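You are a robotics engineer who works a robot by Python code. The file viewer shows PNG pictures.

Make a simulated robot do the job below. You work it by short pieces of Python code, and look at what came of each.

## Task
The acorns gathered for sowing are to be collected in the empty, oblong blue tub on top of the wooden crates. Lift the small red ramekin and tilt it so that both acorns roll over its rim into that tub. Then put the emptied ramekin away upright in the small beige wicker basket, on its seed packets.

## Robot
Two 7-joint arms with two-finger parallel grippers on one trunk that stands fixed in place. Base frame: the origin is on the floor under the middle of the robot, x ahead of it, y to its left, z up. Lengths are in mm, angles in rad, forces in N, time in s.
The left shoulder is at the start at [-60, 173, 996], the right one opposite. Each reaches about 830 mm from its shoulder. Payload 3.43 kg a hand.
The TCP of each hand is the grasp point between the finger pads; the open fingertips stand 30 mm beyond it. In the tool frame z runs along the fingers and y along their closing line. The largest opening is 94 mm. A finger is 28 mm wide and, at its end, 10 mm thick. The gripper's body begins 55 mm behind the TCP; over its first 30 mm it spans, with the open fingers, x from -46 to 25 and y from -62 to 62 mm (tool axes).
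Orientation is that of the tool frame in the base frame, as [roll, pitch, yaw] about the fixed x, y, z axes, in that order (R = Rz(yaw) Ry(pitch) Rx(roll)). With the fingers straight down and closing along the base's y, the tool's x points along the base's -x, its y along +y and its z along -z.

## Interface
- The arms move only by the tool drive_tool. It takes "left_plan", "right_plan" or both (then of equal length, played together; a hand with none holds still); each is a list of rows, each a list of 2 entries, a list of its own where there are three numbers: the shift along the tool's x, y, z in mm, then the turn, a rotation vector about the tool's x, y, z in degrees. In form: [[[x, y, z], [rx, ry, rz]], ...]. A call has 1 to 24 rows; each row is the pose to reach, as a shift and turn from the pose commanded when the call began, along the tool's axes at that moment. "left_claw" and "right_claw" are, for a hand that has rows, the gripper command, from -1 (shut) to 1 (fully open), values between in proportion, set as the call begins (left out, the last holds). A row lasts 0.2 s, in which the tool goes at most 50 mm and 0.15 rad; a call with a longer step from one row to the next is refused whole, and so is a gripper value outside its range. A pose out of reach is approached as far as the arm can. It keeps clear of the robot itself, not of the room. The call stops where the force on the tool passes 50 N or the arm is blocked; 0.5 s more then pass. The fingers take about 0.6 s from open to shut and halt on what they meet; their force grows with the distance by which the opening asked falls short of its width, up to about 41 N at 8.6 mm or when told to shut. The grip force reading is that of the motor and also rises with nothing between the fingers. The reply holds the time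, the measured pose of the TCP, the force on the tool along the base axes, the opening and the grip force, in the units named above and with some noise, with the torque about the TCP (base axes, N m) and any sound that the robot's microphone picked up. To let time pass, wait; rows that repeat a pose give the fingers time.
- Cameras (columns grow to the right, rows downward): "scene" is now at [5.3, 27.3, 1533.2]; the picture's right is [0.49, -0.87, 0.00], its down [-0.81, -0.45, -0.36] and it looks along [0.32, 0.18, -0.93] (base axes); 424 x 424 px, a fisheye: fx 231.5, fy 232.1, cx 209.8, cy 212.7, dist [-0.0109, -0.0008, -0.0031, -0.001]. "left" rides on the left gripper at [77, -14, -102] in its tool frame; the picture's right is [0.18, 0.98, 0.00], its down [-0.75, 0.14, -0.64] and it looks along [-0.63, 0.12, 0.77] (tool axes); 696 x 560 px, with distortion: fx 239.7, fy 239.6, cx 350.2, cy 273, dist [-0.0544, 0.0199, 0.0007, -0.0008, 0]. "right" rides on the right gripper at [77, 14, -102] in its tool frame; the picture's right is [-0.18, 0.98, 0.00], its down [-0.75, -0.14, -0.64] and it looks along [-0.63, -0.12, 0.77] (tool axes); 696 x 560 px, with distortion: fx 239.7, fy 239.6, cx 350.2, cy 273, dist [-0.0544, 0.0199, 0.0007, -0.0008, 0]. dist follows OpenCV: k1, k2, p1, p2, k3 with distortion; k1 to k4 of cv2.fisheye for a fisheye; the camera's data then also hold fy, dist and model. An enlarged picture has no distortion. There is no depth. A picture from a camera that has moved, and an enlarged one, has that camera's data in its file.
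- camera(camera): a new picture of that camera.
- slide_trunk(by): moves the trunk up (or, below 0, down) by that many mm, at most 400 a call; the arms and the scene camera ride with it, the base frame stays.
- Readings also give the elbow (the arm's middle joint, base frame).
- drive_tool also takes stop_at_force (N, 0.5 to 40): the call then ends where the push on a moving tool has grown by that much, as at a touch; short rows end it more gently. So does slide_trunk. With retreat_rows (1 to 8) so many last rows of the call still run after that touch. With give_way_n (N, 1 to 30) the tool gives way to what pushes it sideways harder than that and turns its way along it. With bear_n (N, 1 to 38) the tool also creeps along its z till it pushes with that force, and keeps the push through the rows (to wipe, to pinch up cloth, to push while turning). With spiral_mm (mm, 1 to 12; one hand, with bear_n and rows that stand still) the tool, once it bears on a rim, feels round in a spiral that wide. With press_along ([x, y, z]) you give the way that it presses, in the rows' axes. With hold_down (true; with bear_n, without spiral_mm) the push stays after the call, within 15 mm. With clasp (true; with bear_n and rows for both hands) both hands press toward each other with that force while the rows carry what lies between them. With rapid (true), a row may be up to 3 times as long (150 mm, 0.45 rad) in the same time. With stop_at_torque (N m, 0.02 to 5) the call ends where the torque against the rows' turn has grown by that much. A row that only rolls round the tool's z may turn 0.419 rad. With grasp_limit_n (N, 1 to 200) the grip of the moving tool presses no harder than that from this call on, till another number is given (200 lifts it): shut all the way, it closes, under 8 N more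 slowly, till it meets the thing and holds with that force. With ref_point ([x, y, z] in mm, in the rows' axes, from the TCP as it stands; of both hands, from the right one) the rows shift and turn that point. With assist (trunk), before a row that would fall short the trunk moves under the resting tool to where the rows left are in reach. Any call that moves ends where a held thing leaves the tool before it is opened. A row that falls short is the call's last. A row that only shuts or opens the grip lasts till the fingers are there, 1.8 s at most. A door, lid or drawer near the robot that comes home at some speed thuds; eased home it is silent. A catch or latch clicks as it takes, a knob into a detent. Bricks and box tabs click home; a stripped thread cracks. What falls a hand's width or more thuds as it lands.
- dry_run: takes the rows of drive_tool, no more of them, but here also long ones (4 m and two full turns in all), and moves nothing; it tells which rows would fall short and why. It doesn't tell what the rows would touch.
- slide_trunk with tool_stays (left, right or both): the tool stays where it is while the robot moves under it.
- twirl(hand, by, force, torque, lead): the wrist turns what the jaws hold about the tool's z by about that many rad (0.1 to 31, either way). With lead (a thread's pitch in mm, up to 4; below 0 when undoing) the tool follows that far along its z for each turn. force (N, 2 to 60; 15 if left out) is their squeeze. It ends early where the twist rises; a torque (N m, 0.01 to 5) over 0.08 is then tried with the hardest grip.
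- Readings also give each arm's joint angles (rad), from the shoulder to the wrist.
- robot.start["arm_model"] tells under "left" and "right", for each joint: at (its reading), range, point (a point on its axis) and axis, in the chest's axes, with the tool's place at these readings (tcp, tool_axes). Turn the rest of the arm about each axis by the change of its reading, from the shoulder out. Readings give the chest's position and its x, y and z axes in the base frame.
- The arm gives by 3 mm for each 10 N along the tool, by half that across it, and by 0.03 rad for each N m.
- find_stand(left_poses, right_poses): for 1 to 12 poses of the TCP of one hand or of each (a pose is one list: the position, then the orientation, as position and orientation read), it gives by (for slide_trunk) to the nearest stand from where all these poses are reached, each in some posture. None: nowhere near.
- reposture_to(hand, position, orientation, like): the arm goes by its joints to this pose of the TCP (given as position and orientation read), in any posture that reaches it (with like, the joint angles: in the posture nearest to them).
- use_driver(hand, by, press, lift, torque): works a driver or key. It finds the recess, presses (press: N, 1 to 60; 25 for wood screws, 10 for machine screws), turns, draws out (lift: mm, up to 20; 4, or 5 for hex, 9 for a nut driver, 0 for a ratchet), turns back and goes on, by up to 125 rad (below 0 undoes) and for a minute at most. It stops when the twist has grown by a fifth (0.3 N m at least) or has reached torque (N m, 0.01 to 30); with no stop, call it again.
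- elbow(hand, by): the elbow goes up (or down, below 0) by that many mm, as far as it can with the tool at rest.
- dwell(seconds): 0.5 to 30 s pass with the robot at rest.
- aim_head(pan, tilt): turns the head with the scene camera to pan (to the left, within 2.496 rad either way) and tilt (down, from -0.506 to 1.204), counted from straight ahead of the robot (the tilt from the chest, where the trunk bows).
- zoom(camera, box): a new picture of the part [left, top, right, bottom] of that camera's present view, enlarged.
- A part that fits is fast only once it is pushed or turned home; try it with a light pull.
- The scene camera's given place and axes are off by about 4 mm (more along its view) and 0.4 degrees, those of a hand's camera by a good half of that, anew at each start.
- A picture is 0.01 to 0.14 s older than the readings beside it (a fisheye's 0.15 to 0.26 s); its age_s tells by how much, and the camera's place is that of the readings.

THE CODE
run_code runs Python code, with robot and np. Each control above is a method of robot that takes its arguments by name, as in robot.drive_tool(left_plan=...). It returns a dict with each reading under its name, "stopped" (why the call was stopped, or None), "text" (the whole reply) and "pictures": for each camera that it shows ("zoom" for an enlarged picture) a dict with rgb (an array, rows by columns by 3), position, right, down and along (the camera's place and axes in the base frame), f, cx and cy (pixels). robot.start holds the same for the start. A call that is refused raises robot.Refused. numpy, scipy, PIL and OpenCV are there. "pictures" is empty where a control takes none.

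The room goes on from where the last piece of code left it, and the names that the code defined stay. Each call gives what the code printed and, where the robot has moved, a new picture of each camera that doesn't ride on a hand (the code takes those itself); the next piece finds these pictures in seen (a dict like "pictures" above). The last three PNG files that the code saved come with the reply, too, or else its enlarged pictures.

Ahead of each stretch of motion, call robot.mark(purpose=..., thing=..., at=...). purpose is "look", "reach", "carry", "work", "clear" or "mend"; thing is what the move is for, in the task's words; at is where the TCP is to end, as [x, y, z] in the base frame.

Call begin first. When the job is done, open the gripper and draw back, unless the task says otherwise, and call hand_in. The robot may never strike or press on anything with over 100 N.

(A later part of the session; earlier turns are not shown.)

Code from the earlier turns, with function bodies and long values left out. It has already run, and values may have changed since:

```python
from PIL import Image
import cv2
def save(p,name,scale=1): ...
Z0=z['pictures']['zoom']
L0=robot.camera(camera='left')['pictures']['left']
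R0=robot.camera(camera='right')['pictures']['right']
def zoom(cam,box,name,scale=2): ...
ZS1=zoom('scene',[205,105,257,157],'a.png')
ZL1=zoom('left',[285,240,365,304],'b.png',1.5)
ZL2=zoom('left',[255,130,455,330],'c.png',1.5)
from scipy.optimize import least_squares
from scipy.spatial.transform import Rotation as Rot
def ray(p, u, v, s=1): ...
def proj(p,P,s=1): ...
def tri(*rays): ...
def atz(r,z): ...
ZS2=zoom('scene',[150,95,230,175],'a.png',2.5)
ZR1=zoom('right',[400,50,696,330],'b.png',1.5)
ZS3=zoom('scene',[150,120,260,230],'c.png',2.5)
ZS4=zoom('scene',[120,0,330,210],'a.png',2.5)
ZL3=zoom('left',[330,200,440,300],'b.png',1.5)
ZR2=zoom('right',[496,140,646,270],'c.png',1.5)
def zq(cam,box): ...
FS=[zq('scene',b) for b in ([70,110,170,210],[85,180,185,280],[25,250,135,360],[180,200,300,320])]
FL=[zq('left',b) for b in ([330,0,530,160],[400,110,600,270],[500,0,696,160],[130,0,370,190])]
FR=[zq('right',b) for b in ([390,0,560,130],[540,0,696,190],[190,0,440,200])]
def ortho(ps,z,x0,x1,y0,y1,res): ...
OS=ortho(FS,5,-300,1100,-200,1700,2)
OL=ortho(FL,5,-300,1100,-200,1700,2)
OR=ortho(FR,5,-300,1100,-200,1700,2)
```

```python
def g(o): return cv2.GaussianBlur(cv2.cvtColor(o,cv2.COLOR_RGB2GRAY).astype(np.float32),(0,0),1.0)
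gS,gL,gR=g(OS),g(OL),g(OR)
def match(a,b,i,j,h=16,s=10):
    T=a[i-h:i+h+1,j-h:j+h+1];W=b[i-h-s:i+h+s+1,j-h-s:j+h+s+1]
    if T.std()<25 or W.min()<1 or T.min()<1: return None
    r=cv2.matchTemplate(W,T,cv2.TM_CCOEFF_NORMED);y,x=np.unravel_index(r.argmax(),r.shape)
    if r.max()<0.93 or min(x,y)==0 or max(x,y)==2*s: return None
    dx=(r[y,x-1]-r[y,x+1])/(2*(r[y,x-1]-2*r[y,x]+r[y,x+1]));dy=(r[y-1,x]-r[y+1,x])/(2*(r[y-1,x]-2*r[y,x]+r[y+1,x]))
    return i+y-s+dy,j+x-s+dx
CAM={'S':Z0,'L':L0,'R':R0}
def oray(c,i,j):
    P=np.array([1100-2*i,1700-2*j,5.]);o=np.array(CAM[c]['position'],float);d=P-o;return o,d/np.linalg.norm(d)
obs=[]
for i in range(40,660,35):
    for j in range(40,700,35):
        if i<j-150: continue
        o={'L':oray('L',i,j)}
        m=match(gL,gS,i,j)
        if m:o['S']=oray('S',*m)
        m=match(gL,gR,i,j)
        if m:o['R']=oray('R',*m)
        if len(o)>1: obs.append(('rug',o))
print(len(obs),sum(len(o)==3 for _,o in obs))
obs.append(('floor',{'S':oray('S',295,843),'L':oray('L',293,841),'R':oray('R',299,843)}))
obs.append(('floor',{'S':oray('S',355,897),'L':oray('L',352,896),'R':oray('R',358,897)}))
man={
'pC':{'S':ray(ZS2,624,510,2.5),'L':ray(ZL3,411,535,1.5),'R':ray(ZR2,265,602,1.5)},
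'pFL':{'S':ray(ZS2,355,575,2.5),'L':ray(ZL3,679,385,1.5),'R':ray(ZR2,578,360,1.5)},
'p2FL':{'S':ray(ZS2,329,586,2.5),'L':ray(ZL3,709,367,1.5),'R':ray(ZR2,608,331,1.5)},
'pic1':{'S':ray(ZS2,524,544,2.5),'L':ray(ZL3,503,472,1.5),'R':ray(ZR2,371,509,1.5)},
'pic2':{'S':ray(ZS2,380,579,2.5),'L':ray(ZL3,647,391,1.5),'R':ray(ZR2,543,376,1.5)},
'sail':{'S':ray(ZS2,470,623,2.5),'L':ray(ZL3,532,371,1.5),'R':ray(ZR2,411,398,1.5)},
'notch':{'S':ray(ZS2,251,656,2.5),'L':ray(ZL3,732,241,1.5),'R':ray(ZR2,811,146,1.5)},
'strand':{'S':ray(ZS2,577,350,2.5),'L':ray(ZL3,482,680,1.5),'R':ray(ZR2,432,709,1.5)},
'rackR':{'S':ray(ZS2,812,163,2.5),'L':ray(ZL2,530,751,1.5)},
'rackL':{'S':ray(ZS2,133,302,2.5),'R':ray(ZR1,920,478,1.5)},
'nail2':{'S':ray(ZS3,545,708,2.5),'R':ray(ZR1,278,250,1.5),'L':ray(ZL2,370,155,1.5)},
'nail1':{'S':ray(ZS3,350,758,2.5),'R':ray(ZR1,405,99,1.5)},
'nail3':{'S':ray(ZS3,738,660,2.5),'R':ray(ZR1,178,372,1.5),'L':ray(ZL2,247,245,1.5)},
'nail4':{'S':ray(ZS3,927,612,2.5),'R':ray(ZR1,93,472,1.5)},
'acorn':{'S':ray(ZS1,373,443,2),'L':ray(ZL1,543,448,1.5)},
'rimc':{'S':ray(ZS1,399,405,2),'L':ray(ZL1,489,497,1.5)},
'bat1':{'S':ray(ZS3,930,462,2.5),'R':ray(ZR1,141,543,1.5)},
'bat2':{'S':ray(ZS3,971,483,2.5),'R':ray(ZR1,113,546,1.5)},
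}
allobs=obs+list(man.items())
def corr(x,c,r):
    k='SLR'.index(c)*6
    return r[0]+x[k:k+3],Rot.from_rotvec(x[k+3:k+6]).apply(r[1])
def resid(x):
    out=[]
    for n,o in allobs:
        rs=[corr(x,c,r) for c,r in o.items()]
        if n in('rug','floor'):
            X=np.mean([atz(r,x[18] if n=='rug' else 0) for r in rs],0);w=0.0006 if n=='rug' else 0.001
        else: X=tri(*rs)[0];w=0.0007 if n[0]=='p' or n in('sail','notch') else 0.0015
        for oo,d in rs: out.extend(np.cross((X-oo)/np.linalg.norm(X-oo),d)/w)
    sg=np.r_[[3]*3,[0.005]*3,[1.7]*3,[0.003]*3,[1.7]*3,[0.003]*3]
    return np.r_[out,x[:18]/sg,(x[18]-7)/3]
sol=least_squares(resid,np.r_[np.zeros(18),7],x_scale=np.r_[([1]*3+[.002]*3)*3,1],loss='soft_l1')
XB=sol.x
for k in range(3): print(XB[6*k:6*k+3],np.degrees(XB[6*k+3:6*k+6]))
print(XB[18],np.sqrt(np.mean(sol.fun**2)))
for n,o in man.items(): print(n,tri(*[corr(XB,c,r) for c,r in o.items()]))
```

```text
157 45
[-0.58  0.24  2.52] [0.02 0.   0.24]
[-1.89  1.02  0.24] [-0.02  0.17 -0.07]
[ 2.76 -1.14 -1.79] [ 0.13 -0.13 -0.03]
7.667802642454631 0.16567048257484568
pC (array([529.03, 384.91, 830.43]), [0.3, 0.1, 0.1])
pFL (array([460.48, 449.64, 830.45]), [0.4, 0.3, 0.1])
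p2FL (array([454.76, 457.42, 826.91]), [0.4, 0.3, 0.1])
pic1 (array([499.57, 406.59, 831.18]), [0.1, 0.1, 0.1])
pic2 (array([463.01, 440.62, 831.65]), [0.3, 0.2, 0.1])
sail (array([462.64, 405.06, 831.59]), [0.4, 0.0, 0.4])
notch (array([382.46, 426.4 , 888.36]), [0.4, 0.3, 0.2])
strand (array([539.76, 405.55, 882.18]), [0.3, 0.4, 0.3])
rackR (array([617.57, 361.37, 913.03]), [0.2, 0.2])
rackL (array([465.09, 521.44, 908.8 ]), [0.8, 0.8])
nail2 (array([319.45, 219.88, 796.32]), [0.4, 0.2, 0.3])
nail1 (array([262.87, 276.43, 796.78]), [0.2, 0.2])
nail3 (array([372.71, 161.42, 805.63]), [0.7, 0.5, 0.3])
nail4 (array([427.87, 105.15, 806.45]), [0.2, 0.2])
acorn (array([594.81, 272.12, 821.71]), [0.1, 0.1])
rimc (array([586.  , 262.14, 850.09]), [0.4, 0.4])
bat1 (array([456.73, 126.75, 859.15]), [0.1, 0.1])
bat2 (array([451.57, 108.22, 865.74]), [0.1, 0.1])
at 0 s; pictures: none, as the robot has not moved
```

```python
def fixp(p,c):
    k='SLR'.index(c)*6;Rm=Rot.from_rotvec(XB[k+3:k+6]).as_matrix()
    p0=CAM[c];A0=np.stack([p0['right'],p0['down'],p0['along']],1)
    dR=np.linalg.inv(A0)@Rm@A0;dt=np.linalg.inv(A0)@XB[k:k+3]
    A=np.stack([p['right'],p['down'],p['along']],1)
    q=dict(p);q['position']=np.array(p['position'])+A@dt;B=A@dR
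    q['right'],q['down'],q['along']=B.T
    return q
zs1,zl1,zs2,zs3,zs4,zl2,zl3,zr1,zr2=fixp(ZS1,'S'),fixp(ZL1,'L'),fixp(ZS2,'S'),fixp(ZS3,'S'),fixp(ZS4,'S'),fixp(ZL2,'L'),fixp(ZL3,'L'),fixp(ZR1,'R'),fixp(ZR2,'R')
def redmask(p):
    a=p['rgb'].astype(float);return (a[...,0]>1.9*a[...,1])&(a[...,0]>70)&(a[...,1]<1.35*a[...,2]+8)
def innerred(p,c,rmin,rmax):
    a=p['rgb'].astype(np.float32);m=(a[...,0]-a[...,1])
    pts=[]
    for t in np.linspace(0,2*np.pi,90,endpoint=False):
        r=np.arange(rmin,rmax,0.25);x=(c[0]+r*np.cos(t)).astype(np.float32);y=(c[1]+r*np.sin(t)).astype(np.float32)
        v=cv2.remap(m,x[None],y[None],cv2.INTER_LINEAR)[0]
        k=np.argmax(v>60)
        if v[k]>60 and k>0: pts.append((x[k],y[k]))
    return np.array(pts)
pS=innerred(zs1,(199,202),50,95);pL=innerred(zl1,(326,331),95,160)
def rimres(x):
    return np.array([np.linalg.norm(atz(ray(p,*q),x[2])[:2]-x[:2])-x[3] for p,ps in((zs1,pS),(zl1,pL)) for q in ps])
s=least_squares(rimres,[586,262,850,42],loss='soft_l1',f_scale=0.3);print(s.x,np.median(abs(s.fun)),len(pS),len(pL))
RC=s.x[:3]
print('outer',[np.linalg.norm(atz(ray(zl1,*q,1.5),RC[2]-3)[:2]-RC[:2]) for q in((268,480),(711,505))])
ang=np.radians(44.5);U=np.array([np.cos(ang),np.sin(ang),0]);V=np.array([-np.sin(ang),np.cos(ang),0]);Zv=np.array([0,0,1.])
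def uv(P): P=np.array(P);return np.stack([P@U,P@V,P[...,2]],-1)
def W(u,v,z): return u*U+v*V+z*Zv
def plan(p,z,u0=360,u1=760,v0=-280,v1=100,k=2):
    us=np.arange(u1,u0,-1/k);vs=np.arange(v1,v0,-1/k);A,B=np.meshgrid(us,vs,indexing='ij')
    P=A[...,None]*U+B[...,None]*V+z*Zv
    q=proj(p,P.reshape(-1,3)).reshape(A.shape+(2,)).astype(np.float32)
    im=cv2.remap(p['rgb'],q[...,0],q[...,1],cv2.INTER_CUBIC)
    return im
def grid(im,u0=360,u1=760,v0=-280,v1=100,k=2,st=50):
    im=im.copy()
    for u in range(int(np.ceil(u0/st))*st,u1,st):
        y=int((u1-u)*k);cv2.line(im,(0,y),(im.shape[1],y),(0,255,0),1);cv2.putText(im,str(u),(2,y-2),0,0.45,(255,255,0),1)
    for v in range(int(np.ceil(v0/st))*st,v1,st):
        x=int((v1-v)*k);cv2.line(im,(x,0),(x,im.shape[0]),(0,255,0),1);cv2.putText(im,str(v),(x+2,12),0,0.45,(255,255,0),1)
    return im
print('ramekin',uv(RC))
for n,o in man.items(): print(n,uv(tri(*[corr(XB,c,r) for c,r in o.items()])[0]))
for n,p in zip('abc',(fixp(Z0,'S'),zl2,zr1)): Image.fromarray(grid(plan(p,885))).save(n+'.png')
```

```text
[586.47 262.19 851.31  42.84] 0.17491342818066613 70 90
outer [np.float64(44.84032460018244), np.float64(45.0996949335783)]
ramekin [ 602.07 -224.06  851.31]
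pC [647.12 -96.27 830.43]
pFL [643.59  -2.05 830.45]
p2FL [644.97   7.51 826.91]
pic1 [641.3  -60.15 831.18]
pic2 [639.07 -10.25 831.65]
sail [613.89 -35.36 831.59]
notch [571.66  36.06 888.36]
strand [669.24 -89.06 882.18]
rackR [ 693.77 -175.11  913.03]
rackL [697.21  45.93 908.8 ]
nail2 [381.97 -67.08 796.32]
nail1 [381.25  12.91 796.78]
nail3 [ 378.98 -146.1   805.63]
nail4 [ 378.88 -224.9   806.45]
acorn [ 614.98 -222.82  821.71]
rimc [ 601.7  -223.76  850.09]
bat1 [ 414.6  -229.73  859.15]
bat2 [ 397.94 -239.33  865.74]
at 0 s; pictures: a.png, b.png, c.png
```

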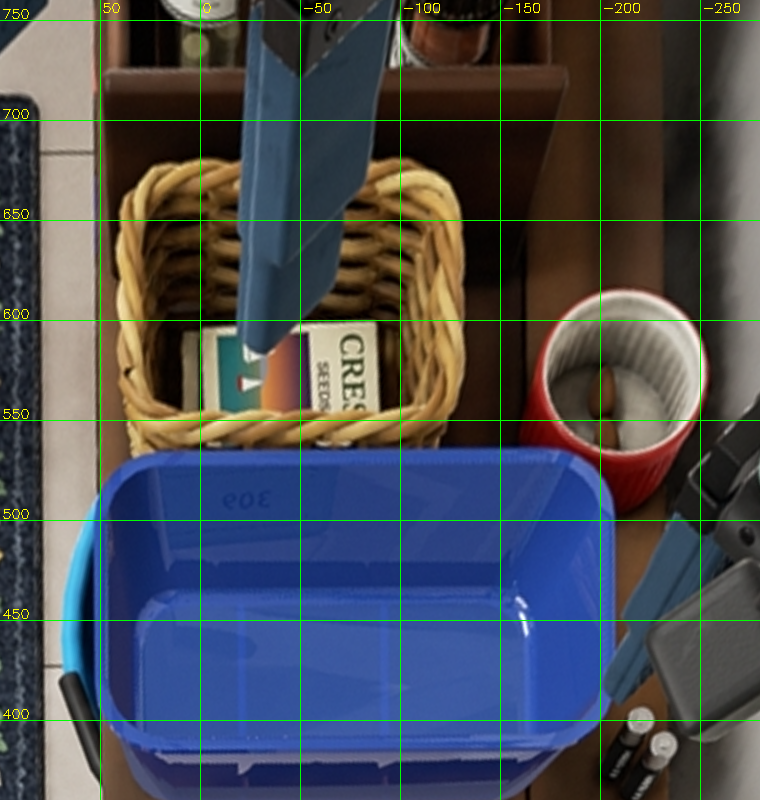

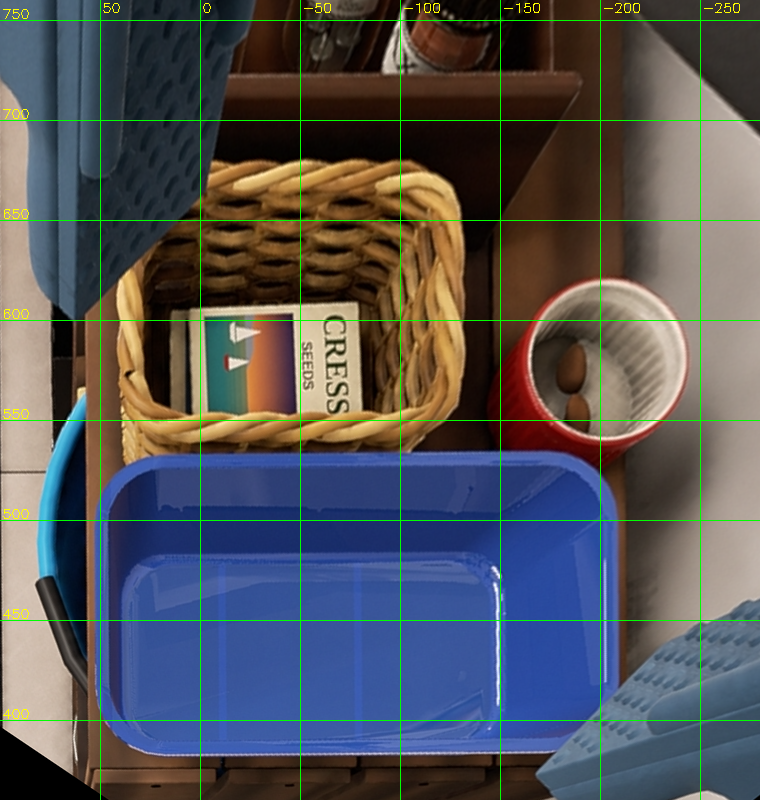

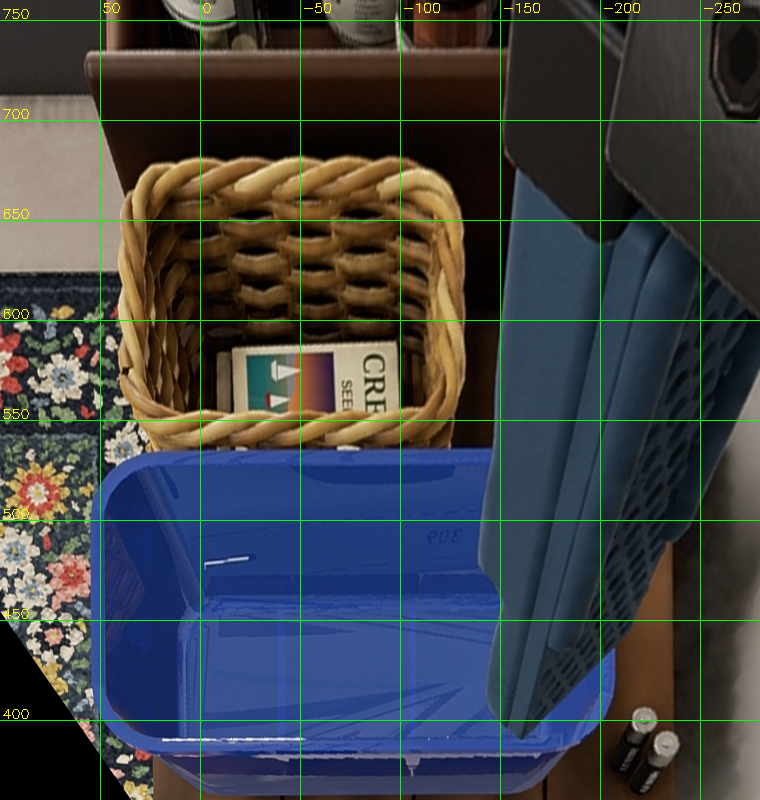

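```python
def atv(r,v):
    o,d=r;return o+d*(v-o@V)/(d@V)
def atu(r,u):
    o,d=r;return o+d*(u-o@U)/(d@U)
print('wall base',uv(atz(ray(zl2,215,40,1.5),0)),uv(atz(ray(zl2,278,128,1.5),0)),uv(atz(ray(zs3,850,950,2.5),0)),uv(atz(ray(zs3,890,1055,2.5),0)))
for n,q in dict(cal1=(587,483),cal2=(535,397),cal3=(678,0),sw1=(762,455),sw2=(835,265),sw3=(915,345),knob=(825,412),phone=(812,115)).items():
    print(n,uv(atv(ray(zs4,*q,2.5),-325)))
print('big basket top corner',uv(atu(ray(zs4,452,385,2.5),850)),'bottom',uv(atz(ray(zs4,440,690,2.5),810)))
print('rack foot',uv(tri(ray(zs1,143,308,2),ray(zl1,932,560,1.5))[0]),uv(atu(ray(zs1,143,308,2),692)),uv(atu(ray(zl1,932,545,1.5),692)))
for z in (806,810,814):
    print(z,'slat gap',uv(atz(ray(zs1,205,420,2),z)),uv(atz(ray(zl1,820,455,1.5),z)),'edge',uv(atz(ray(zs1,385,170,2),z)),uv(atz(ray(zl1,690,752,1.5),z)))
fl=[(zs1,2,[(275,440),(300,416),(340,401),(410,397),(450,409),(485,432),(510,462)]),(zl1,1.5,[(335,420),(365,463),(410,495),(470,516),(530,520),(590,508),(640,480),(668,452)])]
def fres(x): return [np.linalg.norm(atz(ray(p,*q,s),x[0])[:2]-RC[:2])-x[1] for p,s,qs in fl for q in qs]
s=least_squares(fres,[814,38]);print('floor',s.x,s.fun)
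def Rtool(lean=0,side=0,yaw=0):
    R=np.stack([-U,V,-Zv],1)
    return Rot.from_rotvec(Zv*np.radians(yaw)).as_matrix()@Rot.from_rotvec(U*np.radians(side)).as_matrix()@Rot.from_rotvec(-V*np.radians(lean)).as_matrix()@R
def pose(P,R): return list(map(float,P))+list(map(float,Rot.from_matrix(R).as_euler('xyz')))
for lean in (0,10,20):
    ps=[pose(W(602,-181,858),Rtool(lean)),pose(W(612,0,880),Rtool(lean)),pose(W(470,-30,960),Rtool(lean+105))]
    for h in('left','right'):
        print(lean,h,[robot.find_stand(**{h+'_poses':[p]})['text'] for p in ps],robot.find_stand(**{h+'_poses':ps})['text'])
a=zoom('left',[0,150,300,390],'a.png',1.5)
b=zoom('scene',[235,50,345,190],'b.png',2.3)
c=zoom('scene',[95,0,215,140],'c.png',2.3)
```

```text
wall base [ 303.76 -341.35    0.  ] [ 417.91 -345.13    0.  ] [ 500.25 -335.69    0.  ] [ 409.56 -338.99    0.  ]
cal1 [ 717.67 -325.   1142.25]
cal2 [ 876.35 -325.   1139.65]
cal3 [ 712.64 -325.   1394.18]
sw1 [ 473.25 -325.   1279.61]
sw2 [ 471.97 -325.   1362.39]
sw3 [ 389.99 -325.   1362.53]
knob [ 432.31 -325.   1318.91]
phone [ 535.07 -325.   1394.32]
big basket top corner [ 850.   -225.83 1171.  ] bottom [ 882.37 -225.3   810.  ]
rack foot [ 701.88 -180.2   800.24] [ 692.   -176.75  807.89] [ 692.   -174.11  811.55]
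806 slat gap [ 648.95 -183.56  806.  ] [ 660.27 -182.64  806.  ] edge [ 725.87 -261.71  806.  ] [ 719.45 -260.61  806.  ]
810 slat gap [ 645.51 -182.46  810.  ] [ 657.5  -180.72  810.  ] edge [ 722.02 -260.19  810.  ] [ 716.22 -258.09  810.  ]
814 slat gap [ 642.08 -181.37  814.  ] [ 654.72 -178.79  814.  ] edge [ 718.16 -258.66  814.  ] [ 712.99 -255.56  814.  ]
floor [811.93  38.68] [-0.15  0.45 -0.38 -0.25 -0.32 -0.56 -0.45 -0.15  0.26  0.31  0.34  0.24
  0.2   0.08  0.39]
0 left ['by: None', 'by: 0.0', 'by: 0.0'] by: None
0 right ['by: None', 'by: None', 'by: 0.0'] by: None
10 left ['by: None', 'by: 0.0', 'by: 0.0'] by: None
10 right ['by: None', 'by: None', 'by: 0.0'] by: None
20 left ['by: 0.0', 'by: 0.0', 'by: 0.0'] by: 0.0
20 right ['by: None', 'by: None', 'by: 0.0'] by: None
a.png (562, 696, 3) {'position': array([ 166.4,  257.1, 1327.6]), 'right': array([-0.18,  0.98,  0.  ]), 'down': array([0.75, 0.14, 0.64]), 'along': array([ 0.63,  0.12, -0.77]), 'f': 542.1, 'cx': 808.6, 'cy': 288.5, 'age_s': 0.117}
b.png (424, 424, 3) {'position': array([   5.3,   27.3, 1533.2]), 'right': array([ 0.49, -0.87,  0.  ]), 'down': array([-0.81, -0.45, -0.36]), 'along': array([ 0.32,  0.18, -0.93]), 'f': 461.7, 'cx': -9.0, 'cy': 469.3, 'age_s': 0.235}
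c.png (424, 424, 3) {'position': array([   5.3,   27.3, 1533.2]), 'right': array([ 0.49, -0.87,  0.  ]), 'down': array([-0.81, -0.45, -0.36]), 'along': array([ 0.32,  0.18, -0.93]), 'f': 338.1, 'cx': 350.7, 'cy': 533.5, 'age_s': 0.235}
at 0 s; pictures: scene, a.png, b.png, c.png
```

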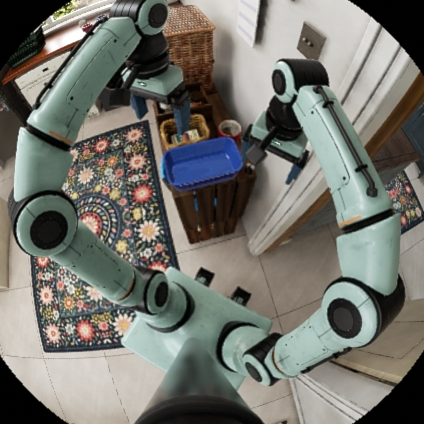

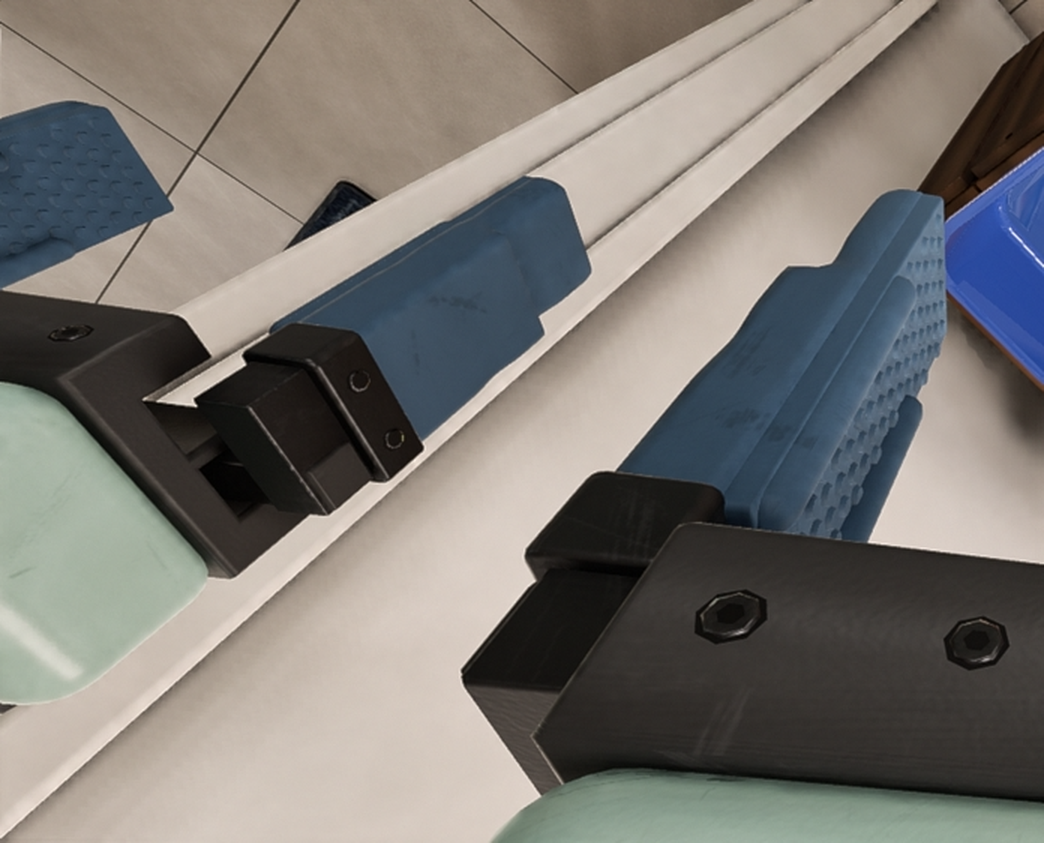

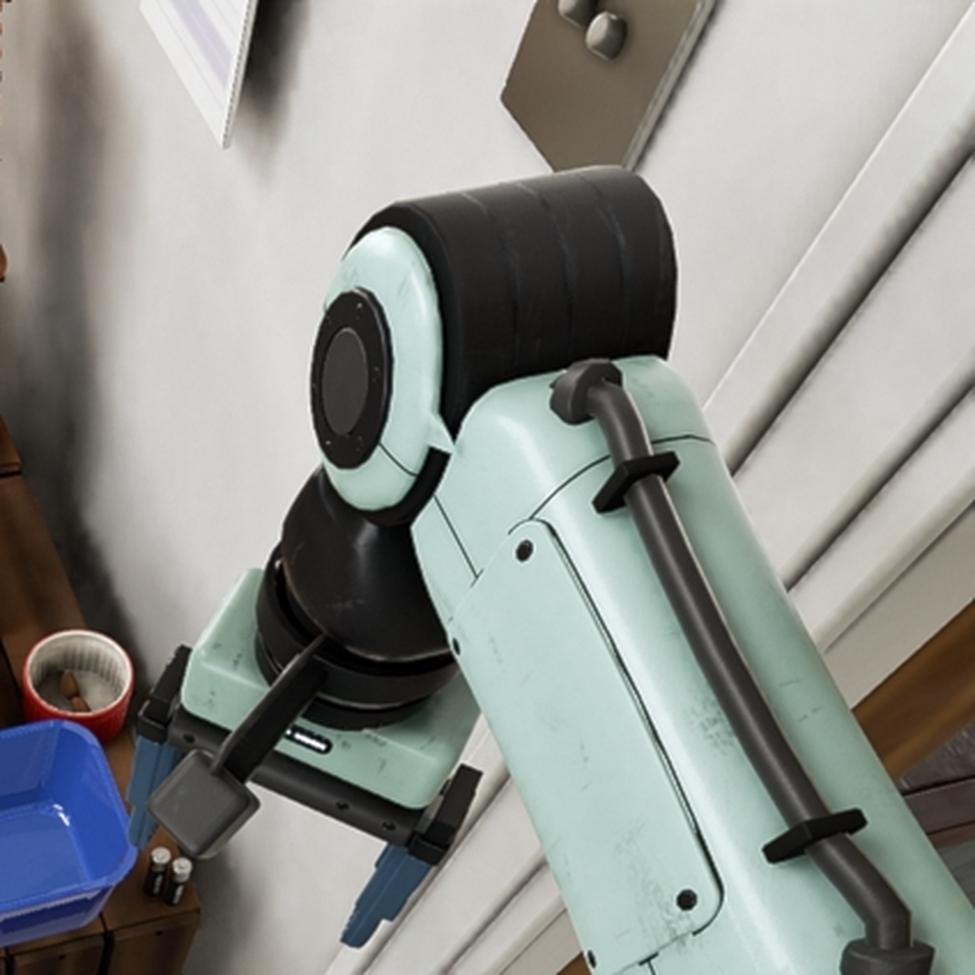

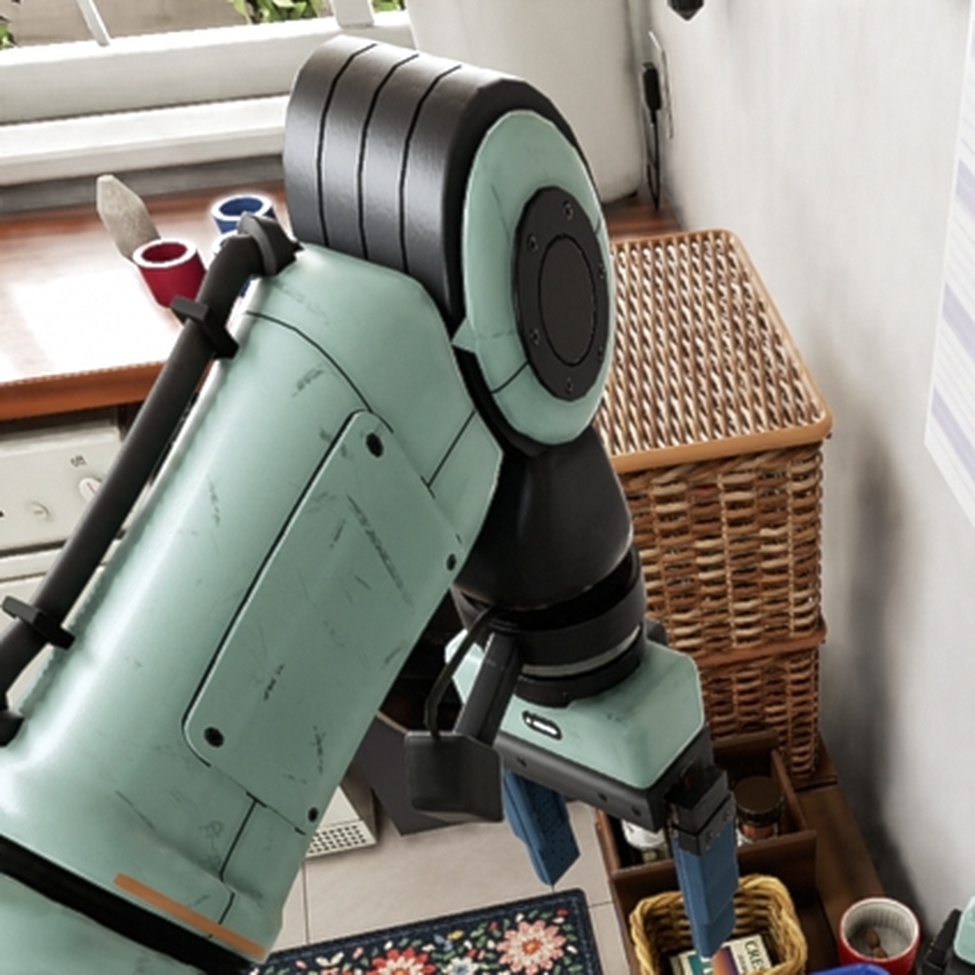

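```python
AM=robot.start['arm_model']['left'];st=robot.start
def setchest(r):
    global CP,CR
    CP=np.array(r['chest position']);CR=np.array(r['chest axes']).T
setchest(st)
q0=np.array(AM['at']);AX=np.array(AM['axis']);AX/=np.linalg.norm(AX,axis=1)[:,None];PT=np.array(AM['point']);RG=np.array(AM['range'])
def rod(a,t):
    K=np.array([[0,-a[2],a[1]],[a[2],0,-a[0]],[-a[1],a[0],0]]);return np.eye(3)+np.sin(t)*K+(1-np.cos(t))*K@K
def fk(q):
    R=CR.copy();t=CP.copy();pts=[]
    for i in range(7):
        pts.append(R@PT[i]+t)
        Ri=rod(AX[i],q[i]-q0[i]);t=t+R@(PT[i]-Ri@PT[i]);R=R@Ri
    return R@np.array(AM['tcp'])+t,R@np.array(AM['tool_axes']).T,np.array(pts)
print(fk(q0))
def ik(P,R,qs,w=2):
    def f(q):
        p,r,_=fk(q);return np.r_[p-P,200*Rot.from_matrix(r@R.T).as_rotvec(),w*(q-qs)]
    s=least_squares(f,np.clip(qs,RG[:,0]+.031,RG[:,1]-.031),bounds=(RG[:,0]+.03,RG[:,1]-.03))
    return s.x,np.linalg.norm(s.fun[:6])
def grasp(lean,side,yaw,depth=23):
    R=Rtool(lean,side,yaw);rad=rod(Zv,np.radians(yaw))@V
    C=RC+rad*41-Zv*10   # middle of the pinched band
    P=C-R[:,2]*(30-(depth-10)/abs(R[2,2]))
    return P,R
for lean in (14,16,18,20,22):
  for yaw in (0,-10):
    P,R=grasp(lean,-3,yaw);q,e=ik(P,R,q0,0.5);print(lean,yaw,uv(P),uv(R[:,2]),q,round(e,1),np.linalg.norm(fk(q)[2][5]-fk(q)[2][1]).round())
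def rows(Pc,Rc,poses):
    return [[list(map(float,Rc.T@(P-Pc))),list(map(float,np.degrees(Rot.from_matrix(Rc.T@R).as_rotvec())))] for P,R in poses]
Pc=np.array(st['left_position']);Rc=Rot.from_euler('xyz',st['left_orientation']).as_matrix()
for lean in (14,16,18,20):
    P,R=grasp(lean,-3,0)
    print(lean,robot.dry_run(left_plan=rows(Pc,Rc,[(P-R[:,2]*70,R),(P,R),(P+Zv*30,R),(P+Zv*60,R),(P+Zv*100,R)]))['text'])
```

```text
(array([ 242.2 ,  270.5 , 1226.02]), array([[-1.,  0., -0.],
       [ 0.,  1., -0.],
       [ 0., -0., -1.]]), array([[ -82.69,  119.  ,  848.99],
       [ -60.63,  173.2 ,  995.84],
       [ -61.94,  201.9 , 1088.16],
       [ -29.82,  265.1 , 1305.4 ],
       [  50.17,  274.4 , 1367.41],
       [ 242.26,  270.6 , 1431.09],
       [ 242.25,  270.6 , 1361.01]]))
14 0 [ 598.06 -182.21  857.38] [ 0.24 -0.05 -0.97] [ 0.11  0.82  0.1   0.97 -0.61  1.02  0.91] 0.0 582.0
14 -10 [ 605.39 -182.15  857.38] [ 0.23 -0.09 -0.97] [ 0.15  0.83  0.15  0.94 -0.6   1.01  0.7 ] 0.0 585.0
16 0 [ 597.54 -182.23  857.11] [ 0.28 -0.05 -0.96] [ 0.1   0.8   0.09  1.02 -0.65  0.97  0.96] 0.0 576.0
16 -10 [ 604.87 -182.08  857.11] [ 0.26 -0.1  -0.96] [ 0.14  0.8   0.13  1.   -0.62  0.95  0.74] 0.0 578.0
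18 0 [ 597.03 -182.24  856.81] [ 0.31 -0.05 -0.95] [ 0.08  0.78  0.07  1.07 -0.68  0.93  1.  ] 0.0 570.0
18 -10 [ 604.37 -182.    856.81] [ 0.3  -0.1  -0.95] [ 0.13  0.78  0.12  1.06 -0.65  0.9   0.78] 0.0 572.0
20 0 [ 596.55 -182.26  856.47] [ 0.34 -0.05 -0.94] [ 0.07  0.76  0.06  1.11 -0.73  0.88  1.05] 0.0 564.0
20 -10 [ 603.89 -181.94  856.47] [ 0.33 -0.11 -0.94] [ 0.12  0.76  0.1   1.11 -0.69  0.85  0.83] 0.0 565.0
22 0 [ 596.09 -182.28  856.09] [ 0.37 -0.05 -0.93] [ 0.06  0.75  0.04  1.16 -0.77  0.85  1.1 ] 0.0 558.0
22 -10 [ 603.44 -181.88  856.09] [ 0.36 -0.11 -0.93] [ 0.11  0.74  0.08  1.16 -0.73  0.8   0.87] 0.0 558.0
14 every row is in reach
16 every row is in reach
18 every row is in reach
20 every row is in reach
at 0 s; pictures: scene
```

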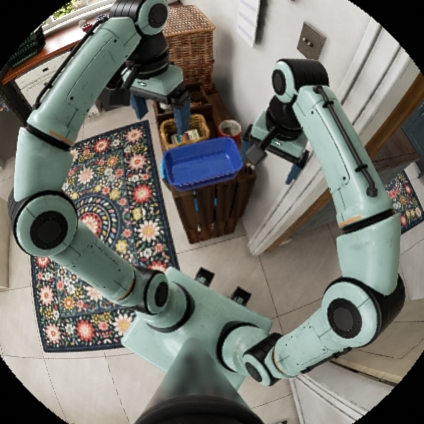

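```python
for lean in (0,5,10):
    P,R=grasp(lean,-3,0)
    print(lean,ik(P,R,q0,.5),robot.dry_run(left_plan=rows(Pc,Rc,[(P-R[:,2]*70,R),(P,R),(P+Zv*30,R),(P+Zv*60,R),(P+Zv*100,R)]))['text'])
def boxpts(x,y,z,st=6):
    g=[np.linspace(a,b,max(2,int((b-a)/st)+1)) for a,b in(x,y,z)]
    G=np.stack(np.meshgrid(*g,indexing='ij'),-1);m=np.ones(G.shape[:3],bool);m[1:-1,1:-1,1:-1]=False
    return G[m]
def cylpts(r,z0,z1,n=36,st=8):
    t=np.linspace(0,2*np.pi,n,endpoint=False)
    return np.array([[r*np.cos(a),r*np.sin(a),z] for a in t for z in np.linspace(z0,z1,max(2,int((z1-z0)/st)+1))])
CA=np.array([[0.18,0.98,0],[-0.75,0.14,-0.64],[-0.63,0.12,0.77]]).T
def handparts(gap):
    h=gap/2
    f=np.r_[boxpts((-14,14),(h,h+10),(8,30),4),boxpts((-15,15),(h,h+17),(-55,8),4)]
    return dict(fing=np.r_[f,f*[1,-1,1]],body=np.r_[boxpts((-46,25),(-62,62),(-85,-55)),boxpts((-46,32),(-60,60),(-125,-85))],
      wrist=np.r_[cylpts(42,-160,-125),cylpts(58,-250,-160)],cam=boxpts((-23,23),(-23,23),(-26,2))@CA.T+[77,-14,-102])
RAM=np.r_[cylpts(45,-8,0,48,4),cylpts(44,-44,-8,48,4),cylpts(30,-44,-43),cylpts(15,-44,-43)]
def sdbox(X,lo,hi):
    c=(np.array(lo)+hi)/2;h=(np.array(hi)-lo)/2;d=abs(X-c)-h
    return np.linalg.norm(np.maximum(d,0),axis=1)+np.minimum(d.max(1),0)
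def sdtub(X,lo,hi,rad,th,zf):
    d2=sdbox(X[:,:2],np.array(lo[:2])+rad,np.array(hi[:2])-rad)-rad
    def ext(d,ztop):
        w=np.stack([d,X[:,2]-ztop],1);return np.linalg.norm(np.maximum(w,0),axis=1)+np.minimum(w.max(1),0)
    return np.minimum(ext(abs(d2+th/2)-th/2,hi[2]),ext(d2,zf))
OBS=dict(tub=lambda X:sdtub(X,(385,-208,808),(535,54,887),28,10,813),basket=lambda X:sdtub(X,(543,-131,808),(679,41,891),25,14,831),
 crate=lambda X:sdbox(X,(375,-262,0),(1200,54,807)),rack=lambda X:sdbox(X,(690,-177,808),(860,50,914)),jars=lambda X:sdbox(X,(705,-165,808),(860,45,990)),
 wall=lambda X:X[:,1]+322,bat=lambda X:sdbox(X,(388,-250,808),(425,-220,868)),big=lambda X:sdbox(X,(850,-240,808),(1200,80,1190)))
def clear(P,R,gap,held=None):
    parts=handparts(gap)
    if held is not None: parts['ram']=RAM@held[1].T+held[0]
    out=[]
    for n,X in parts.items():
        Y=uv(X@R.T+P)
        for o,f in OBS.items(): out.append((round(float(f(Y).min()),1),n,o))
    return sorted(out)[:3]
for lean in (10,14):
  Pg,Rg=grasp(lean,-3,0);held=(Rg.T@(RC-Pg),Rg.T);qg=ik(Pg,Rg,q0,.5)[0]
  print('LEAN',lean,clear(Pg,Rg,30),qg)
  for psi in (-30,0,30):
    p=rod(Zv,np.radians(psi))@(-V);ax=np.cross(Zv,p);lip=Rg.T@(RC+43*p-Pg)
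    for yaw in (-50,-70,-90,-110):
        q=qg.copy();o=[]
        for th in np.arange(0,126,12.5):
            y=yaw*min(1,(th+20)/100)
            R=rod(Zv,np.radians(y))@rod(ax,np.radians(th))@Rg
            P=W(470,-70,905+45*max(0,np.cos(np.radians(th))))-R@lip
            q,e=ik(P,R,q,2)
            if th in(100,125): print(psi,yaw,th,q,round(e,1),uv(R[:,2]),uv(fk(q)[2][3]).round(),clear(P,R,6,held)[:2])
```

```text
,  0.63]), np.float64(1.8642259651879944)) left hand would fall short: row 1, 2, 3, 4, 5 (row 1: the arm is stretched; short by 24.0 mm and 0.035 rad; the last pose is in reach with the trunk moved by 50.0 mm; with assist the robot looks for a place from which the rows are in reach)
5 (array([ 0.14,  0.96,  0.17,  0.65, -0.5 ,  1.28,  0.75]), np.float64(0.0037758051619408524)) left hand would fall short: row 5 (row 5: the arm is stretched; short by 18.0 mm and 0.0 rad; the last pose is in reach with the trunk moved by 50.0 mm; with assist the robot looks for a place from which the rows are in reach)
10 (array([ 0.13,  0.87,  0.13,  0.85, -0.55,  1.12,  0.84]), np.float64(0.002098365135578818)) every row is in reach
LEAN 10 [(13.3, 'body', 'basket'), (17.4, 'fing', 'basket'), (17.6, 'fing', 'crate')] [ 0.13  0.87  0.13  0.85 -0.55  1.12  0.84]
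-30 -50 100.0 [-0.19  0.54 -0.1   2.45 -2.4   1.98  1.8 ] 0.0 [ 0.98 -0.01  0.21] [ 281.   47. 1219.] [(5.7, 'cam', 'tub'), (11.6, 'body', 'tub')]
-30 -50 125.0 [-0.73  1.15 -0.82  2.31 -1.94  1.98  2.35] 0.0 [ 0.8  -0.04  0.6 ] [ 172. -117. 1123.] [(-4.9, 'body', 'tub'), (-4.5, 'cam', 'tub')]
-30 -70 100.0 [-0.61  0.65 -0.85  2.54 -2.77  1.81  2.22] 10.6 [ 0.92 -0.34  0.21] [ 232.   -2. 1227.] [(-4.1, 'cam', 'tub'), (7.6, 'body', 'tub')]
-30 -70 125.0 [-0.72  1.37 -1.07  2.42 -2.1   1.98  2.84] 0.0 [ 0.74 -0.31  0.6 ] [ 160. -140. 1066.] [(-4.9, 'body', 'tub'), (-4.8, 'cam', 'tub')]
-30 -90 100.0 [-1.46 -1.44 -1.22  2.54 -2.83  0.84  0.11] 59.7 [ 0.74 -0.63  0.21] [295. 401. 939.] [(0.2, 'cam', 'tub'), (1.9, 'body', 'tub')]
-30 -90 125.0 [-1.29 -1.44 -1.22  2.51 -2.83  0.43 -0.05] 137.5 [ 0.59 -0.54  0.6 ] [253. 435. 949.] [(-5.0, 'cam', 'tub'), (-4.9, 'body', 'tub')]
-30 -110 100.0 [-1.37 -1.44 -1.33  2.32 -2.83  0.17  0.05] 34.6 [ 0.48 -0.85  0.21] [272. 420. 940.] [(0.2, 'cam', 'tub'), (0.5, 'body', 'tub')]
-30 -110 125.0 [-1.44 -1.44 -1.81  2.22 -1.73 -0.89 -1.5 ] 0.0 [ 0.37 -0.71  0.6 ] [286. 403. 920.] [(-5.0, 'body', 'tub'), (-4.9, 'cam', 'tub')]
0 -50 100.0 [-0.33  0.67 -0.05  1.97 -1.8   1.98  1.05] 0.0 [0.86 0.5  0.12] [ 265.   -1. 1201.] [(26.5, 'body', 'tub'), (29.9, 'ram', 'tub')]
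0 -50 125.0 [-0.67  1.06 -0.6   1.88 -1.65  1.98  1.17] 0.0 [0.75 0.4  0.52] [ 190. -102. 1140.] [(-5.0, 'body', 'tub'), (24.5, 'wrist', 'tub')]
0 -70 100.0 [-0.23  0.54  0.02  2.27 -2.14  1.91  1.14] 0.0 [0.98 0.17 0.12] [ 273.   39. 1222.] [(27.8, 'ram', 'tub'), (28.0, 'body', 'tub')]
0 -70 125.0 [-0.7   1.   -0.63  2.18 -1.9   1.98  1.49] 0.0 [0.84 0.12 0.52] [ 188.  -93. 1158.] [(-4.8, 'body', 'tub'), (36.7, 'fing', 'tub')]
0 -90 100.0 [-0.02  0.42  0.07  2.5  -2.6   1.83  1.17] 0.0 [ 0.98 -0.17  0.12] [ 284.   90. 1234.] [(27.2, 'ram', 'tub'), (29.9, 'body', 'tub')]
0 -90 125.0 [-0.75  1.08 -0.84  2.41 -2.14  1.98  1.88] 0.0 [ 0.84 -0.17  0.52] [ 173. -106. 1145.] [(-4.9, 'body', 'tub'), (15.8, 'cam', 'tub')]
0 -110 100.0 [-0.98  1.38 -1.54  2.54 -2.83  1.48  2.58] 18.2 [ 0.86 -0.5   0.12] [  93. -140. 1103.] [(27.9, 'ram', 'tub'), (28.7, 'body', 'tub')]
0 -110 125.0 [-0.82  1.56 -1.25  2.5  -2.18  1.84  2.58] 0.0 [ 0.73 -0.45  0.52] [ 115. -155. 1026.] [(-4.9, 'body', 'tub'), (5.9, 'cam', 'tub')]
30 -50 100.0 [-0.45  0.97 -0.43  1.27 -1.29  1.98  0.22] 0.0 [0.46 0.89 0.04] [ 247.  -71. 1140.] [(-22.2, 'wrist', 'wall'), (16.2, 'body', 'tub')]
30 -50 125.0 [-0.57  1.34 -0.86  1.15 -1.22  1.98  0.05] 0.0 [0.42 0.79 0.46] [ 202. -128. 1053.] [(-34.9, 'wrist', 'wall'), (-11.9, 'wrist', 'bat')]
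30 -70 100.0 [-0.36  0.77 -0.12  1.66 -1.62  1.95  0.4 ] 0.0 [0.73 0.68 0.04] [ 263.  -26. 1180.] [(12.2, 'wrist', 'wall'), (16.2, 'body', 'tub')]
30 -70 125.0 [-0.6   1.12 -0.58  1.57 -1.54  1.98  0.42] 0.0 [0.66 0.59 0.46] [ 205. -107. 1117.] [(-4.6, 'body', 'tub'), (-1.7, 'wrist', 'tub')]
30 -90 100.0 [-0.33  0.63 -0.05  2.01 -1.88  1.85  0.52] 0.0 [0.92 0.39 0.04] [ 262.    8. 1211.] [(16.1, 'body', 'tub'), (28.7, 'ram', 'tub')]
30 -90 125.0 [-0.61  0.98 -0.49  1.93 -1.79  1.98  0.7 ] 0.0 [0.83 0.33 0.46] [ 208.  -87. 1153.] [(-5.0, 'body', 'tub'), (30.0, 'wrist', 'tub')]
30 -110 100.0 [-0.22  0.49  0.02  2.3  -2.22  1.78  0.59] 0.0 [1.   0.05 0.04] [ 270.   52. 1231.] [(16.7, 'body', 'tub'), (27.5, 'ram', 'tub')]
30 -110 125.0 [-0.66  0.93 -0.56  2.23 -2.04  1.98  0.99] 0.0 [0.89 0.03 0.46] [ 203.  -77. 1170.] [(-4.5, 'body', 'tub'), (33.1, 'fing', 'tub')]
LEAN 14 [(10.4, 'body', 'basket'), (16.6, 'fing', 'crate'), (17.4, 'fing', 'basket')] [ 0.11  0.82  0.1   0.97 -0.61  1.02  0.91]
-30 -50 100.0 [-0.25  0.55 -0.22  2.47 -2.47  1.98  1.86] 0.1 [ 0.97 -0.07  0.24] [ 276.   39. 1219.] [(-1.5, 'cam', 'tub'), (7.4, 'body', 'tub')]
-30 -50 125.0 [-0.74  1.21 -0.88  2.33 -1.96  1.98  2.41] 0.0 [ 0.78 -0.1   0.62] [ 166. -125. 1108.] [(-4.9, 'cam', 'tub'), (-4.8, 'body', 'tub')]
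-30 -70 100.0 [-0.86  1.12 -1.28  2.54 -2.65  1.68  2.75] 10.0 [ 0.89 -0.39  0.24] [ 151. -107. 1154.] [(-4.8, 'cam', 'tub'), (3.4, 'body', 'tub')]
-30 -70 125.0 [-0.71  1.46 -1.13  2.41 -2.08  1.98  2.93] 0.0 [ 0.7  -0.36  0.62] [ 156. -146. 1039.] [(-5.0, 'body', 'tub'), (-4.9, 'cam', 'tub')]
-30 -90 100.0 [-1.42 -1.44 -1.24  2.5  -2.83  0.69  0.08] 61.6 [ 0.7  -0.67  0.24] [285. 409. 941.] [(-3.4, 'body', 'tub'), (-1.6, 'cam', 'tub')]
-30 -90 125.0 [-1.27 -1.44 -1.27  2.4  -2.83  0.14 -0.16] 136.2 [ 0.53 -0.58  0.62] [248. 438. 948.] [(-5.0, 'body', 'tub'), (-4.8, 'cam', 'tub')]
-30 -110 100.0 [-1.37 -1.44 -1.35  2.26 -2.83  0.04  0.02] 34.7 [ 0.42 -0.87  0.24] [273. 419. 940.] [(-3.2, 'cam', 'tub'), (-1.8, 'body', 'tub')]
-30 -110 125.0 [-1.46 -1.44 -1.8   2.16 -1.84 -0.91 -1.39] 0.0 [ 0.3  -0.73  0.62] [289. 400. 920.] [(-5.0, 'body', 'tub'), (-4.7, 'cam', 'tub')]
0 -50 100.0 [-0.32  0.65 -0.05  2.04 -1.86  1.95  1.06] 0.0 [0.89 0.43 0.12] [ 265.    5. 1207.] [(27.2, 'body', 'tub'), (29.9, 'ram', 'tub')]
0 -50 125.0 [-0.67  1.03 -0.58  1.95 -1.72  1.98  1.19] 0.0 [0.79 0.34 0.51] [ 192.  -97. 1147.] [(-5.0, 'body', 'tub'), (30.9, 'wrist', 'tub')]
0 -70 100.0 [-0.21  0.52  0.01  2.33 -2.21  1.89  1.14] 0.0 [0.99 0.1  0.12] [ 274.   48. 1226.] [(27.8, 'ram', 'tub'), (28.3, 'body', 'tub')]
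0 -70 125.0 [-0.7   0.99 -0.65  2.24 -1.97  1.98  1.51] 0.0 [0.86 0.05 0.51] [ 188.  -91. 1160.] [(-4.9, 'body', 'tub'), (36.9, 'fing', 'tub')]
0 -90 100.0 [ 0.    0.39  0.04  2.54 -2.7   1.8   1.18] 0.0 [ 0.96 -0.24  0.12] [ 284.  100. 1238.] [(27.2, 'ram', 'tub'), (29.9, 'body', 'tub')]
0 -90 125.0 [-0.77  1.11 -0.9   2.44 -2.2   1.98  1.93] 0.0 [ 0.82 -0.24  0.51] [ 169. -110. 1139.] [(-4.9, 'body', 'tub'), (17.2, 'cam', 'tub')]
0 -110 100.0 [ 1.36  2.03  2.09  2.54 -2.83  1.06 -1.05] 38.2 [ 0.82 -0.56  0.12] [277. 284. 768.] [(27.9, 'ram', 'tub'), (28.5, 'body', 'tub')]
0 -110 125.0 [ 1.72  2.03  1.84  2.49 -2.83  0.31 -1.24] 80.7 [ 0.69 -0.51  0.51] [209. 362. 772.] [(-4.9, 'body', 'tub'), (7.9, 'cam', 'tub')]
30 -50 100.0 [-0.42  0.9  -0.32  1.35 -1.36  1.98  0.27] 0.0 [0.51 0.86 0.01] [ 254.  -56. 1153.] [(-17.5, 'wrist', 'wall'), (21.2, 'body', 'tub')]
30 -50 125.0 [-0.57  1.26 -0.75  1.23 -1.3   1.98  0.1 ] 0.0 [0.48 0.77 0.42] [ 206. -122. 1074.] [(-32.3, 'wrist', 'wall'), (-14.1, 'wrist', 'bat')]
30 -70 100.0 [-0.36  0.73 -0.11  1.73 -1.64  1.9   0.41] 0.0 [0.77 0.63 0.01] [ 261.  -17. 1191.] [(21.2, 'body', 'tub'), (21.9, 'wrist', 'wall')]
30 -70 125.0 [-0.58  1.06 -0.51  1.64 -1.6   1.98  0.43] 0.0 [0.71 0.56 0.42] [ 212.  -97. 1131.] [(-5.0, 'body', 'tub'), (4.0, 'wrist', 'tub')]
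30 -90 100.0 [-0.33  0.59 -0.05  2.06 -1.91  1.79  0.52] 0.0 [0.94 0.33 0.01] [ 260.   19. 1221.] [(19.7, 'body', 'tub'), (28.7, 'ram', 'tub')]
30 -90 125.0 [-0.59  0.93 -0.44  1.99 -1.86  1.98  0.7 ] 0.0 [0.86 0.28 0.42] [ 215.  -76. 1163.] [(-4.9, 'body', 'tub'), (35.3, 'fing', 'tub')]
30 -110 100.0 [-0.21  0.45  0.02  2.35 -2.27  1.71  0.59] 0.0 [ 1.   -0.01  0.01] [ 267.   65. 1240.] [(19.8, 'body', 'tub'), (27.5, 'ram', 'tub')]
30 -110 125.0 [-0.64  0.88 -0.54  2.29 -2.13  1.98  0.98] 0.0 [ 0.91 -0.03  0.42] [ 210.  -67. 1180.] [(-4.6, 'body', 'tub'), (35.3, 'fing', 'tub')]
at 0 s; pictures: scene
```

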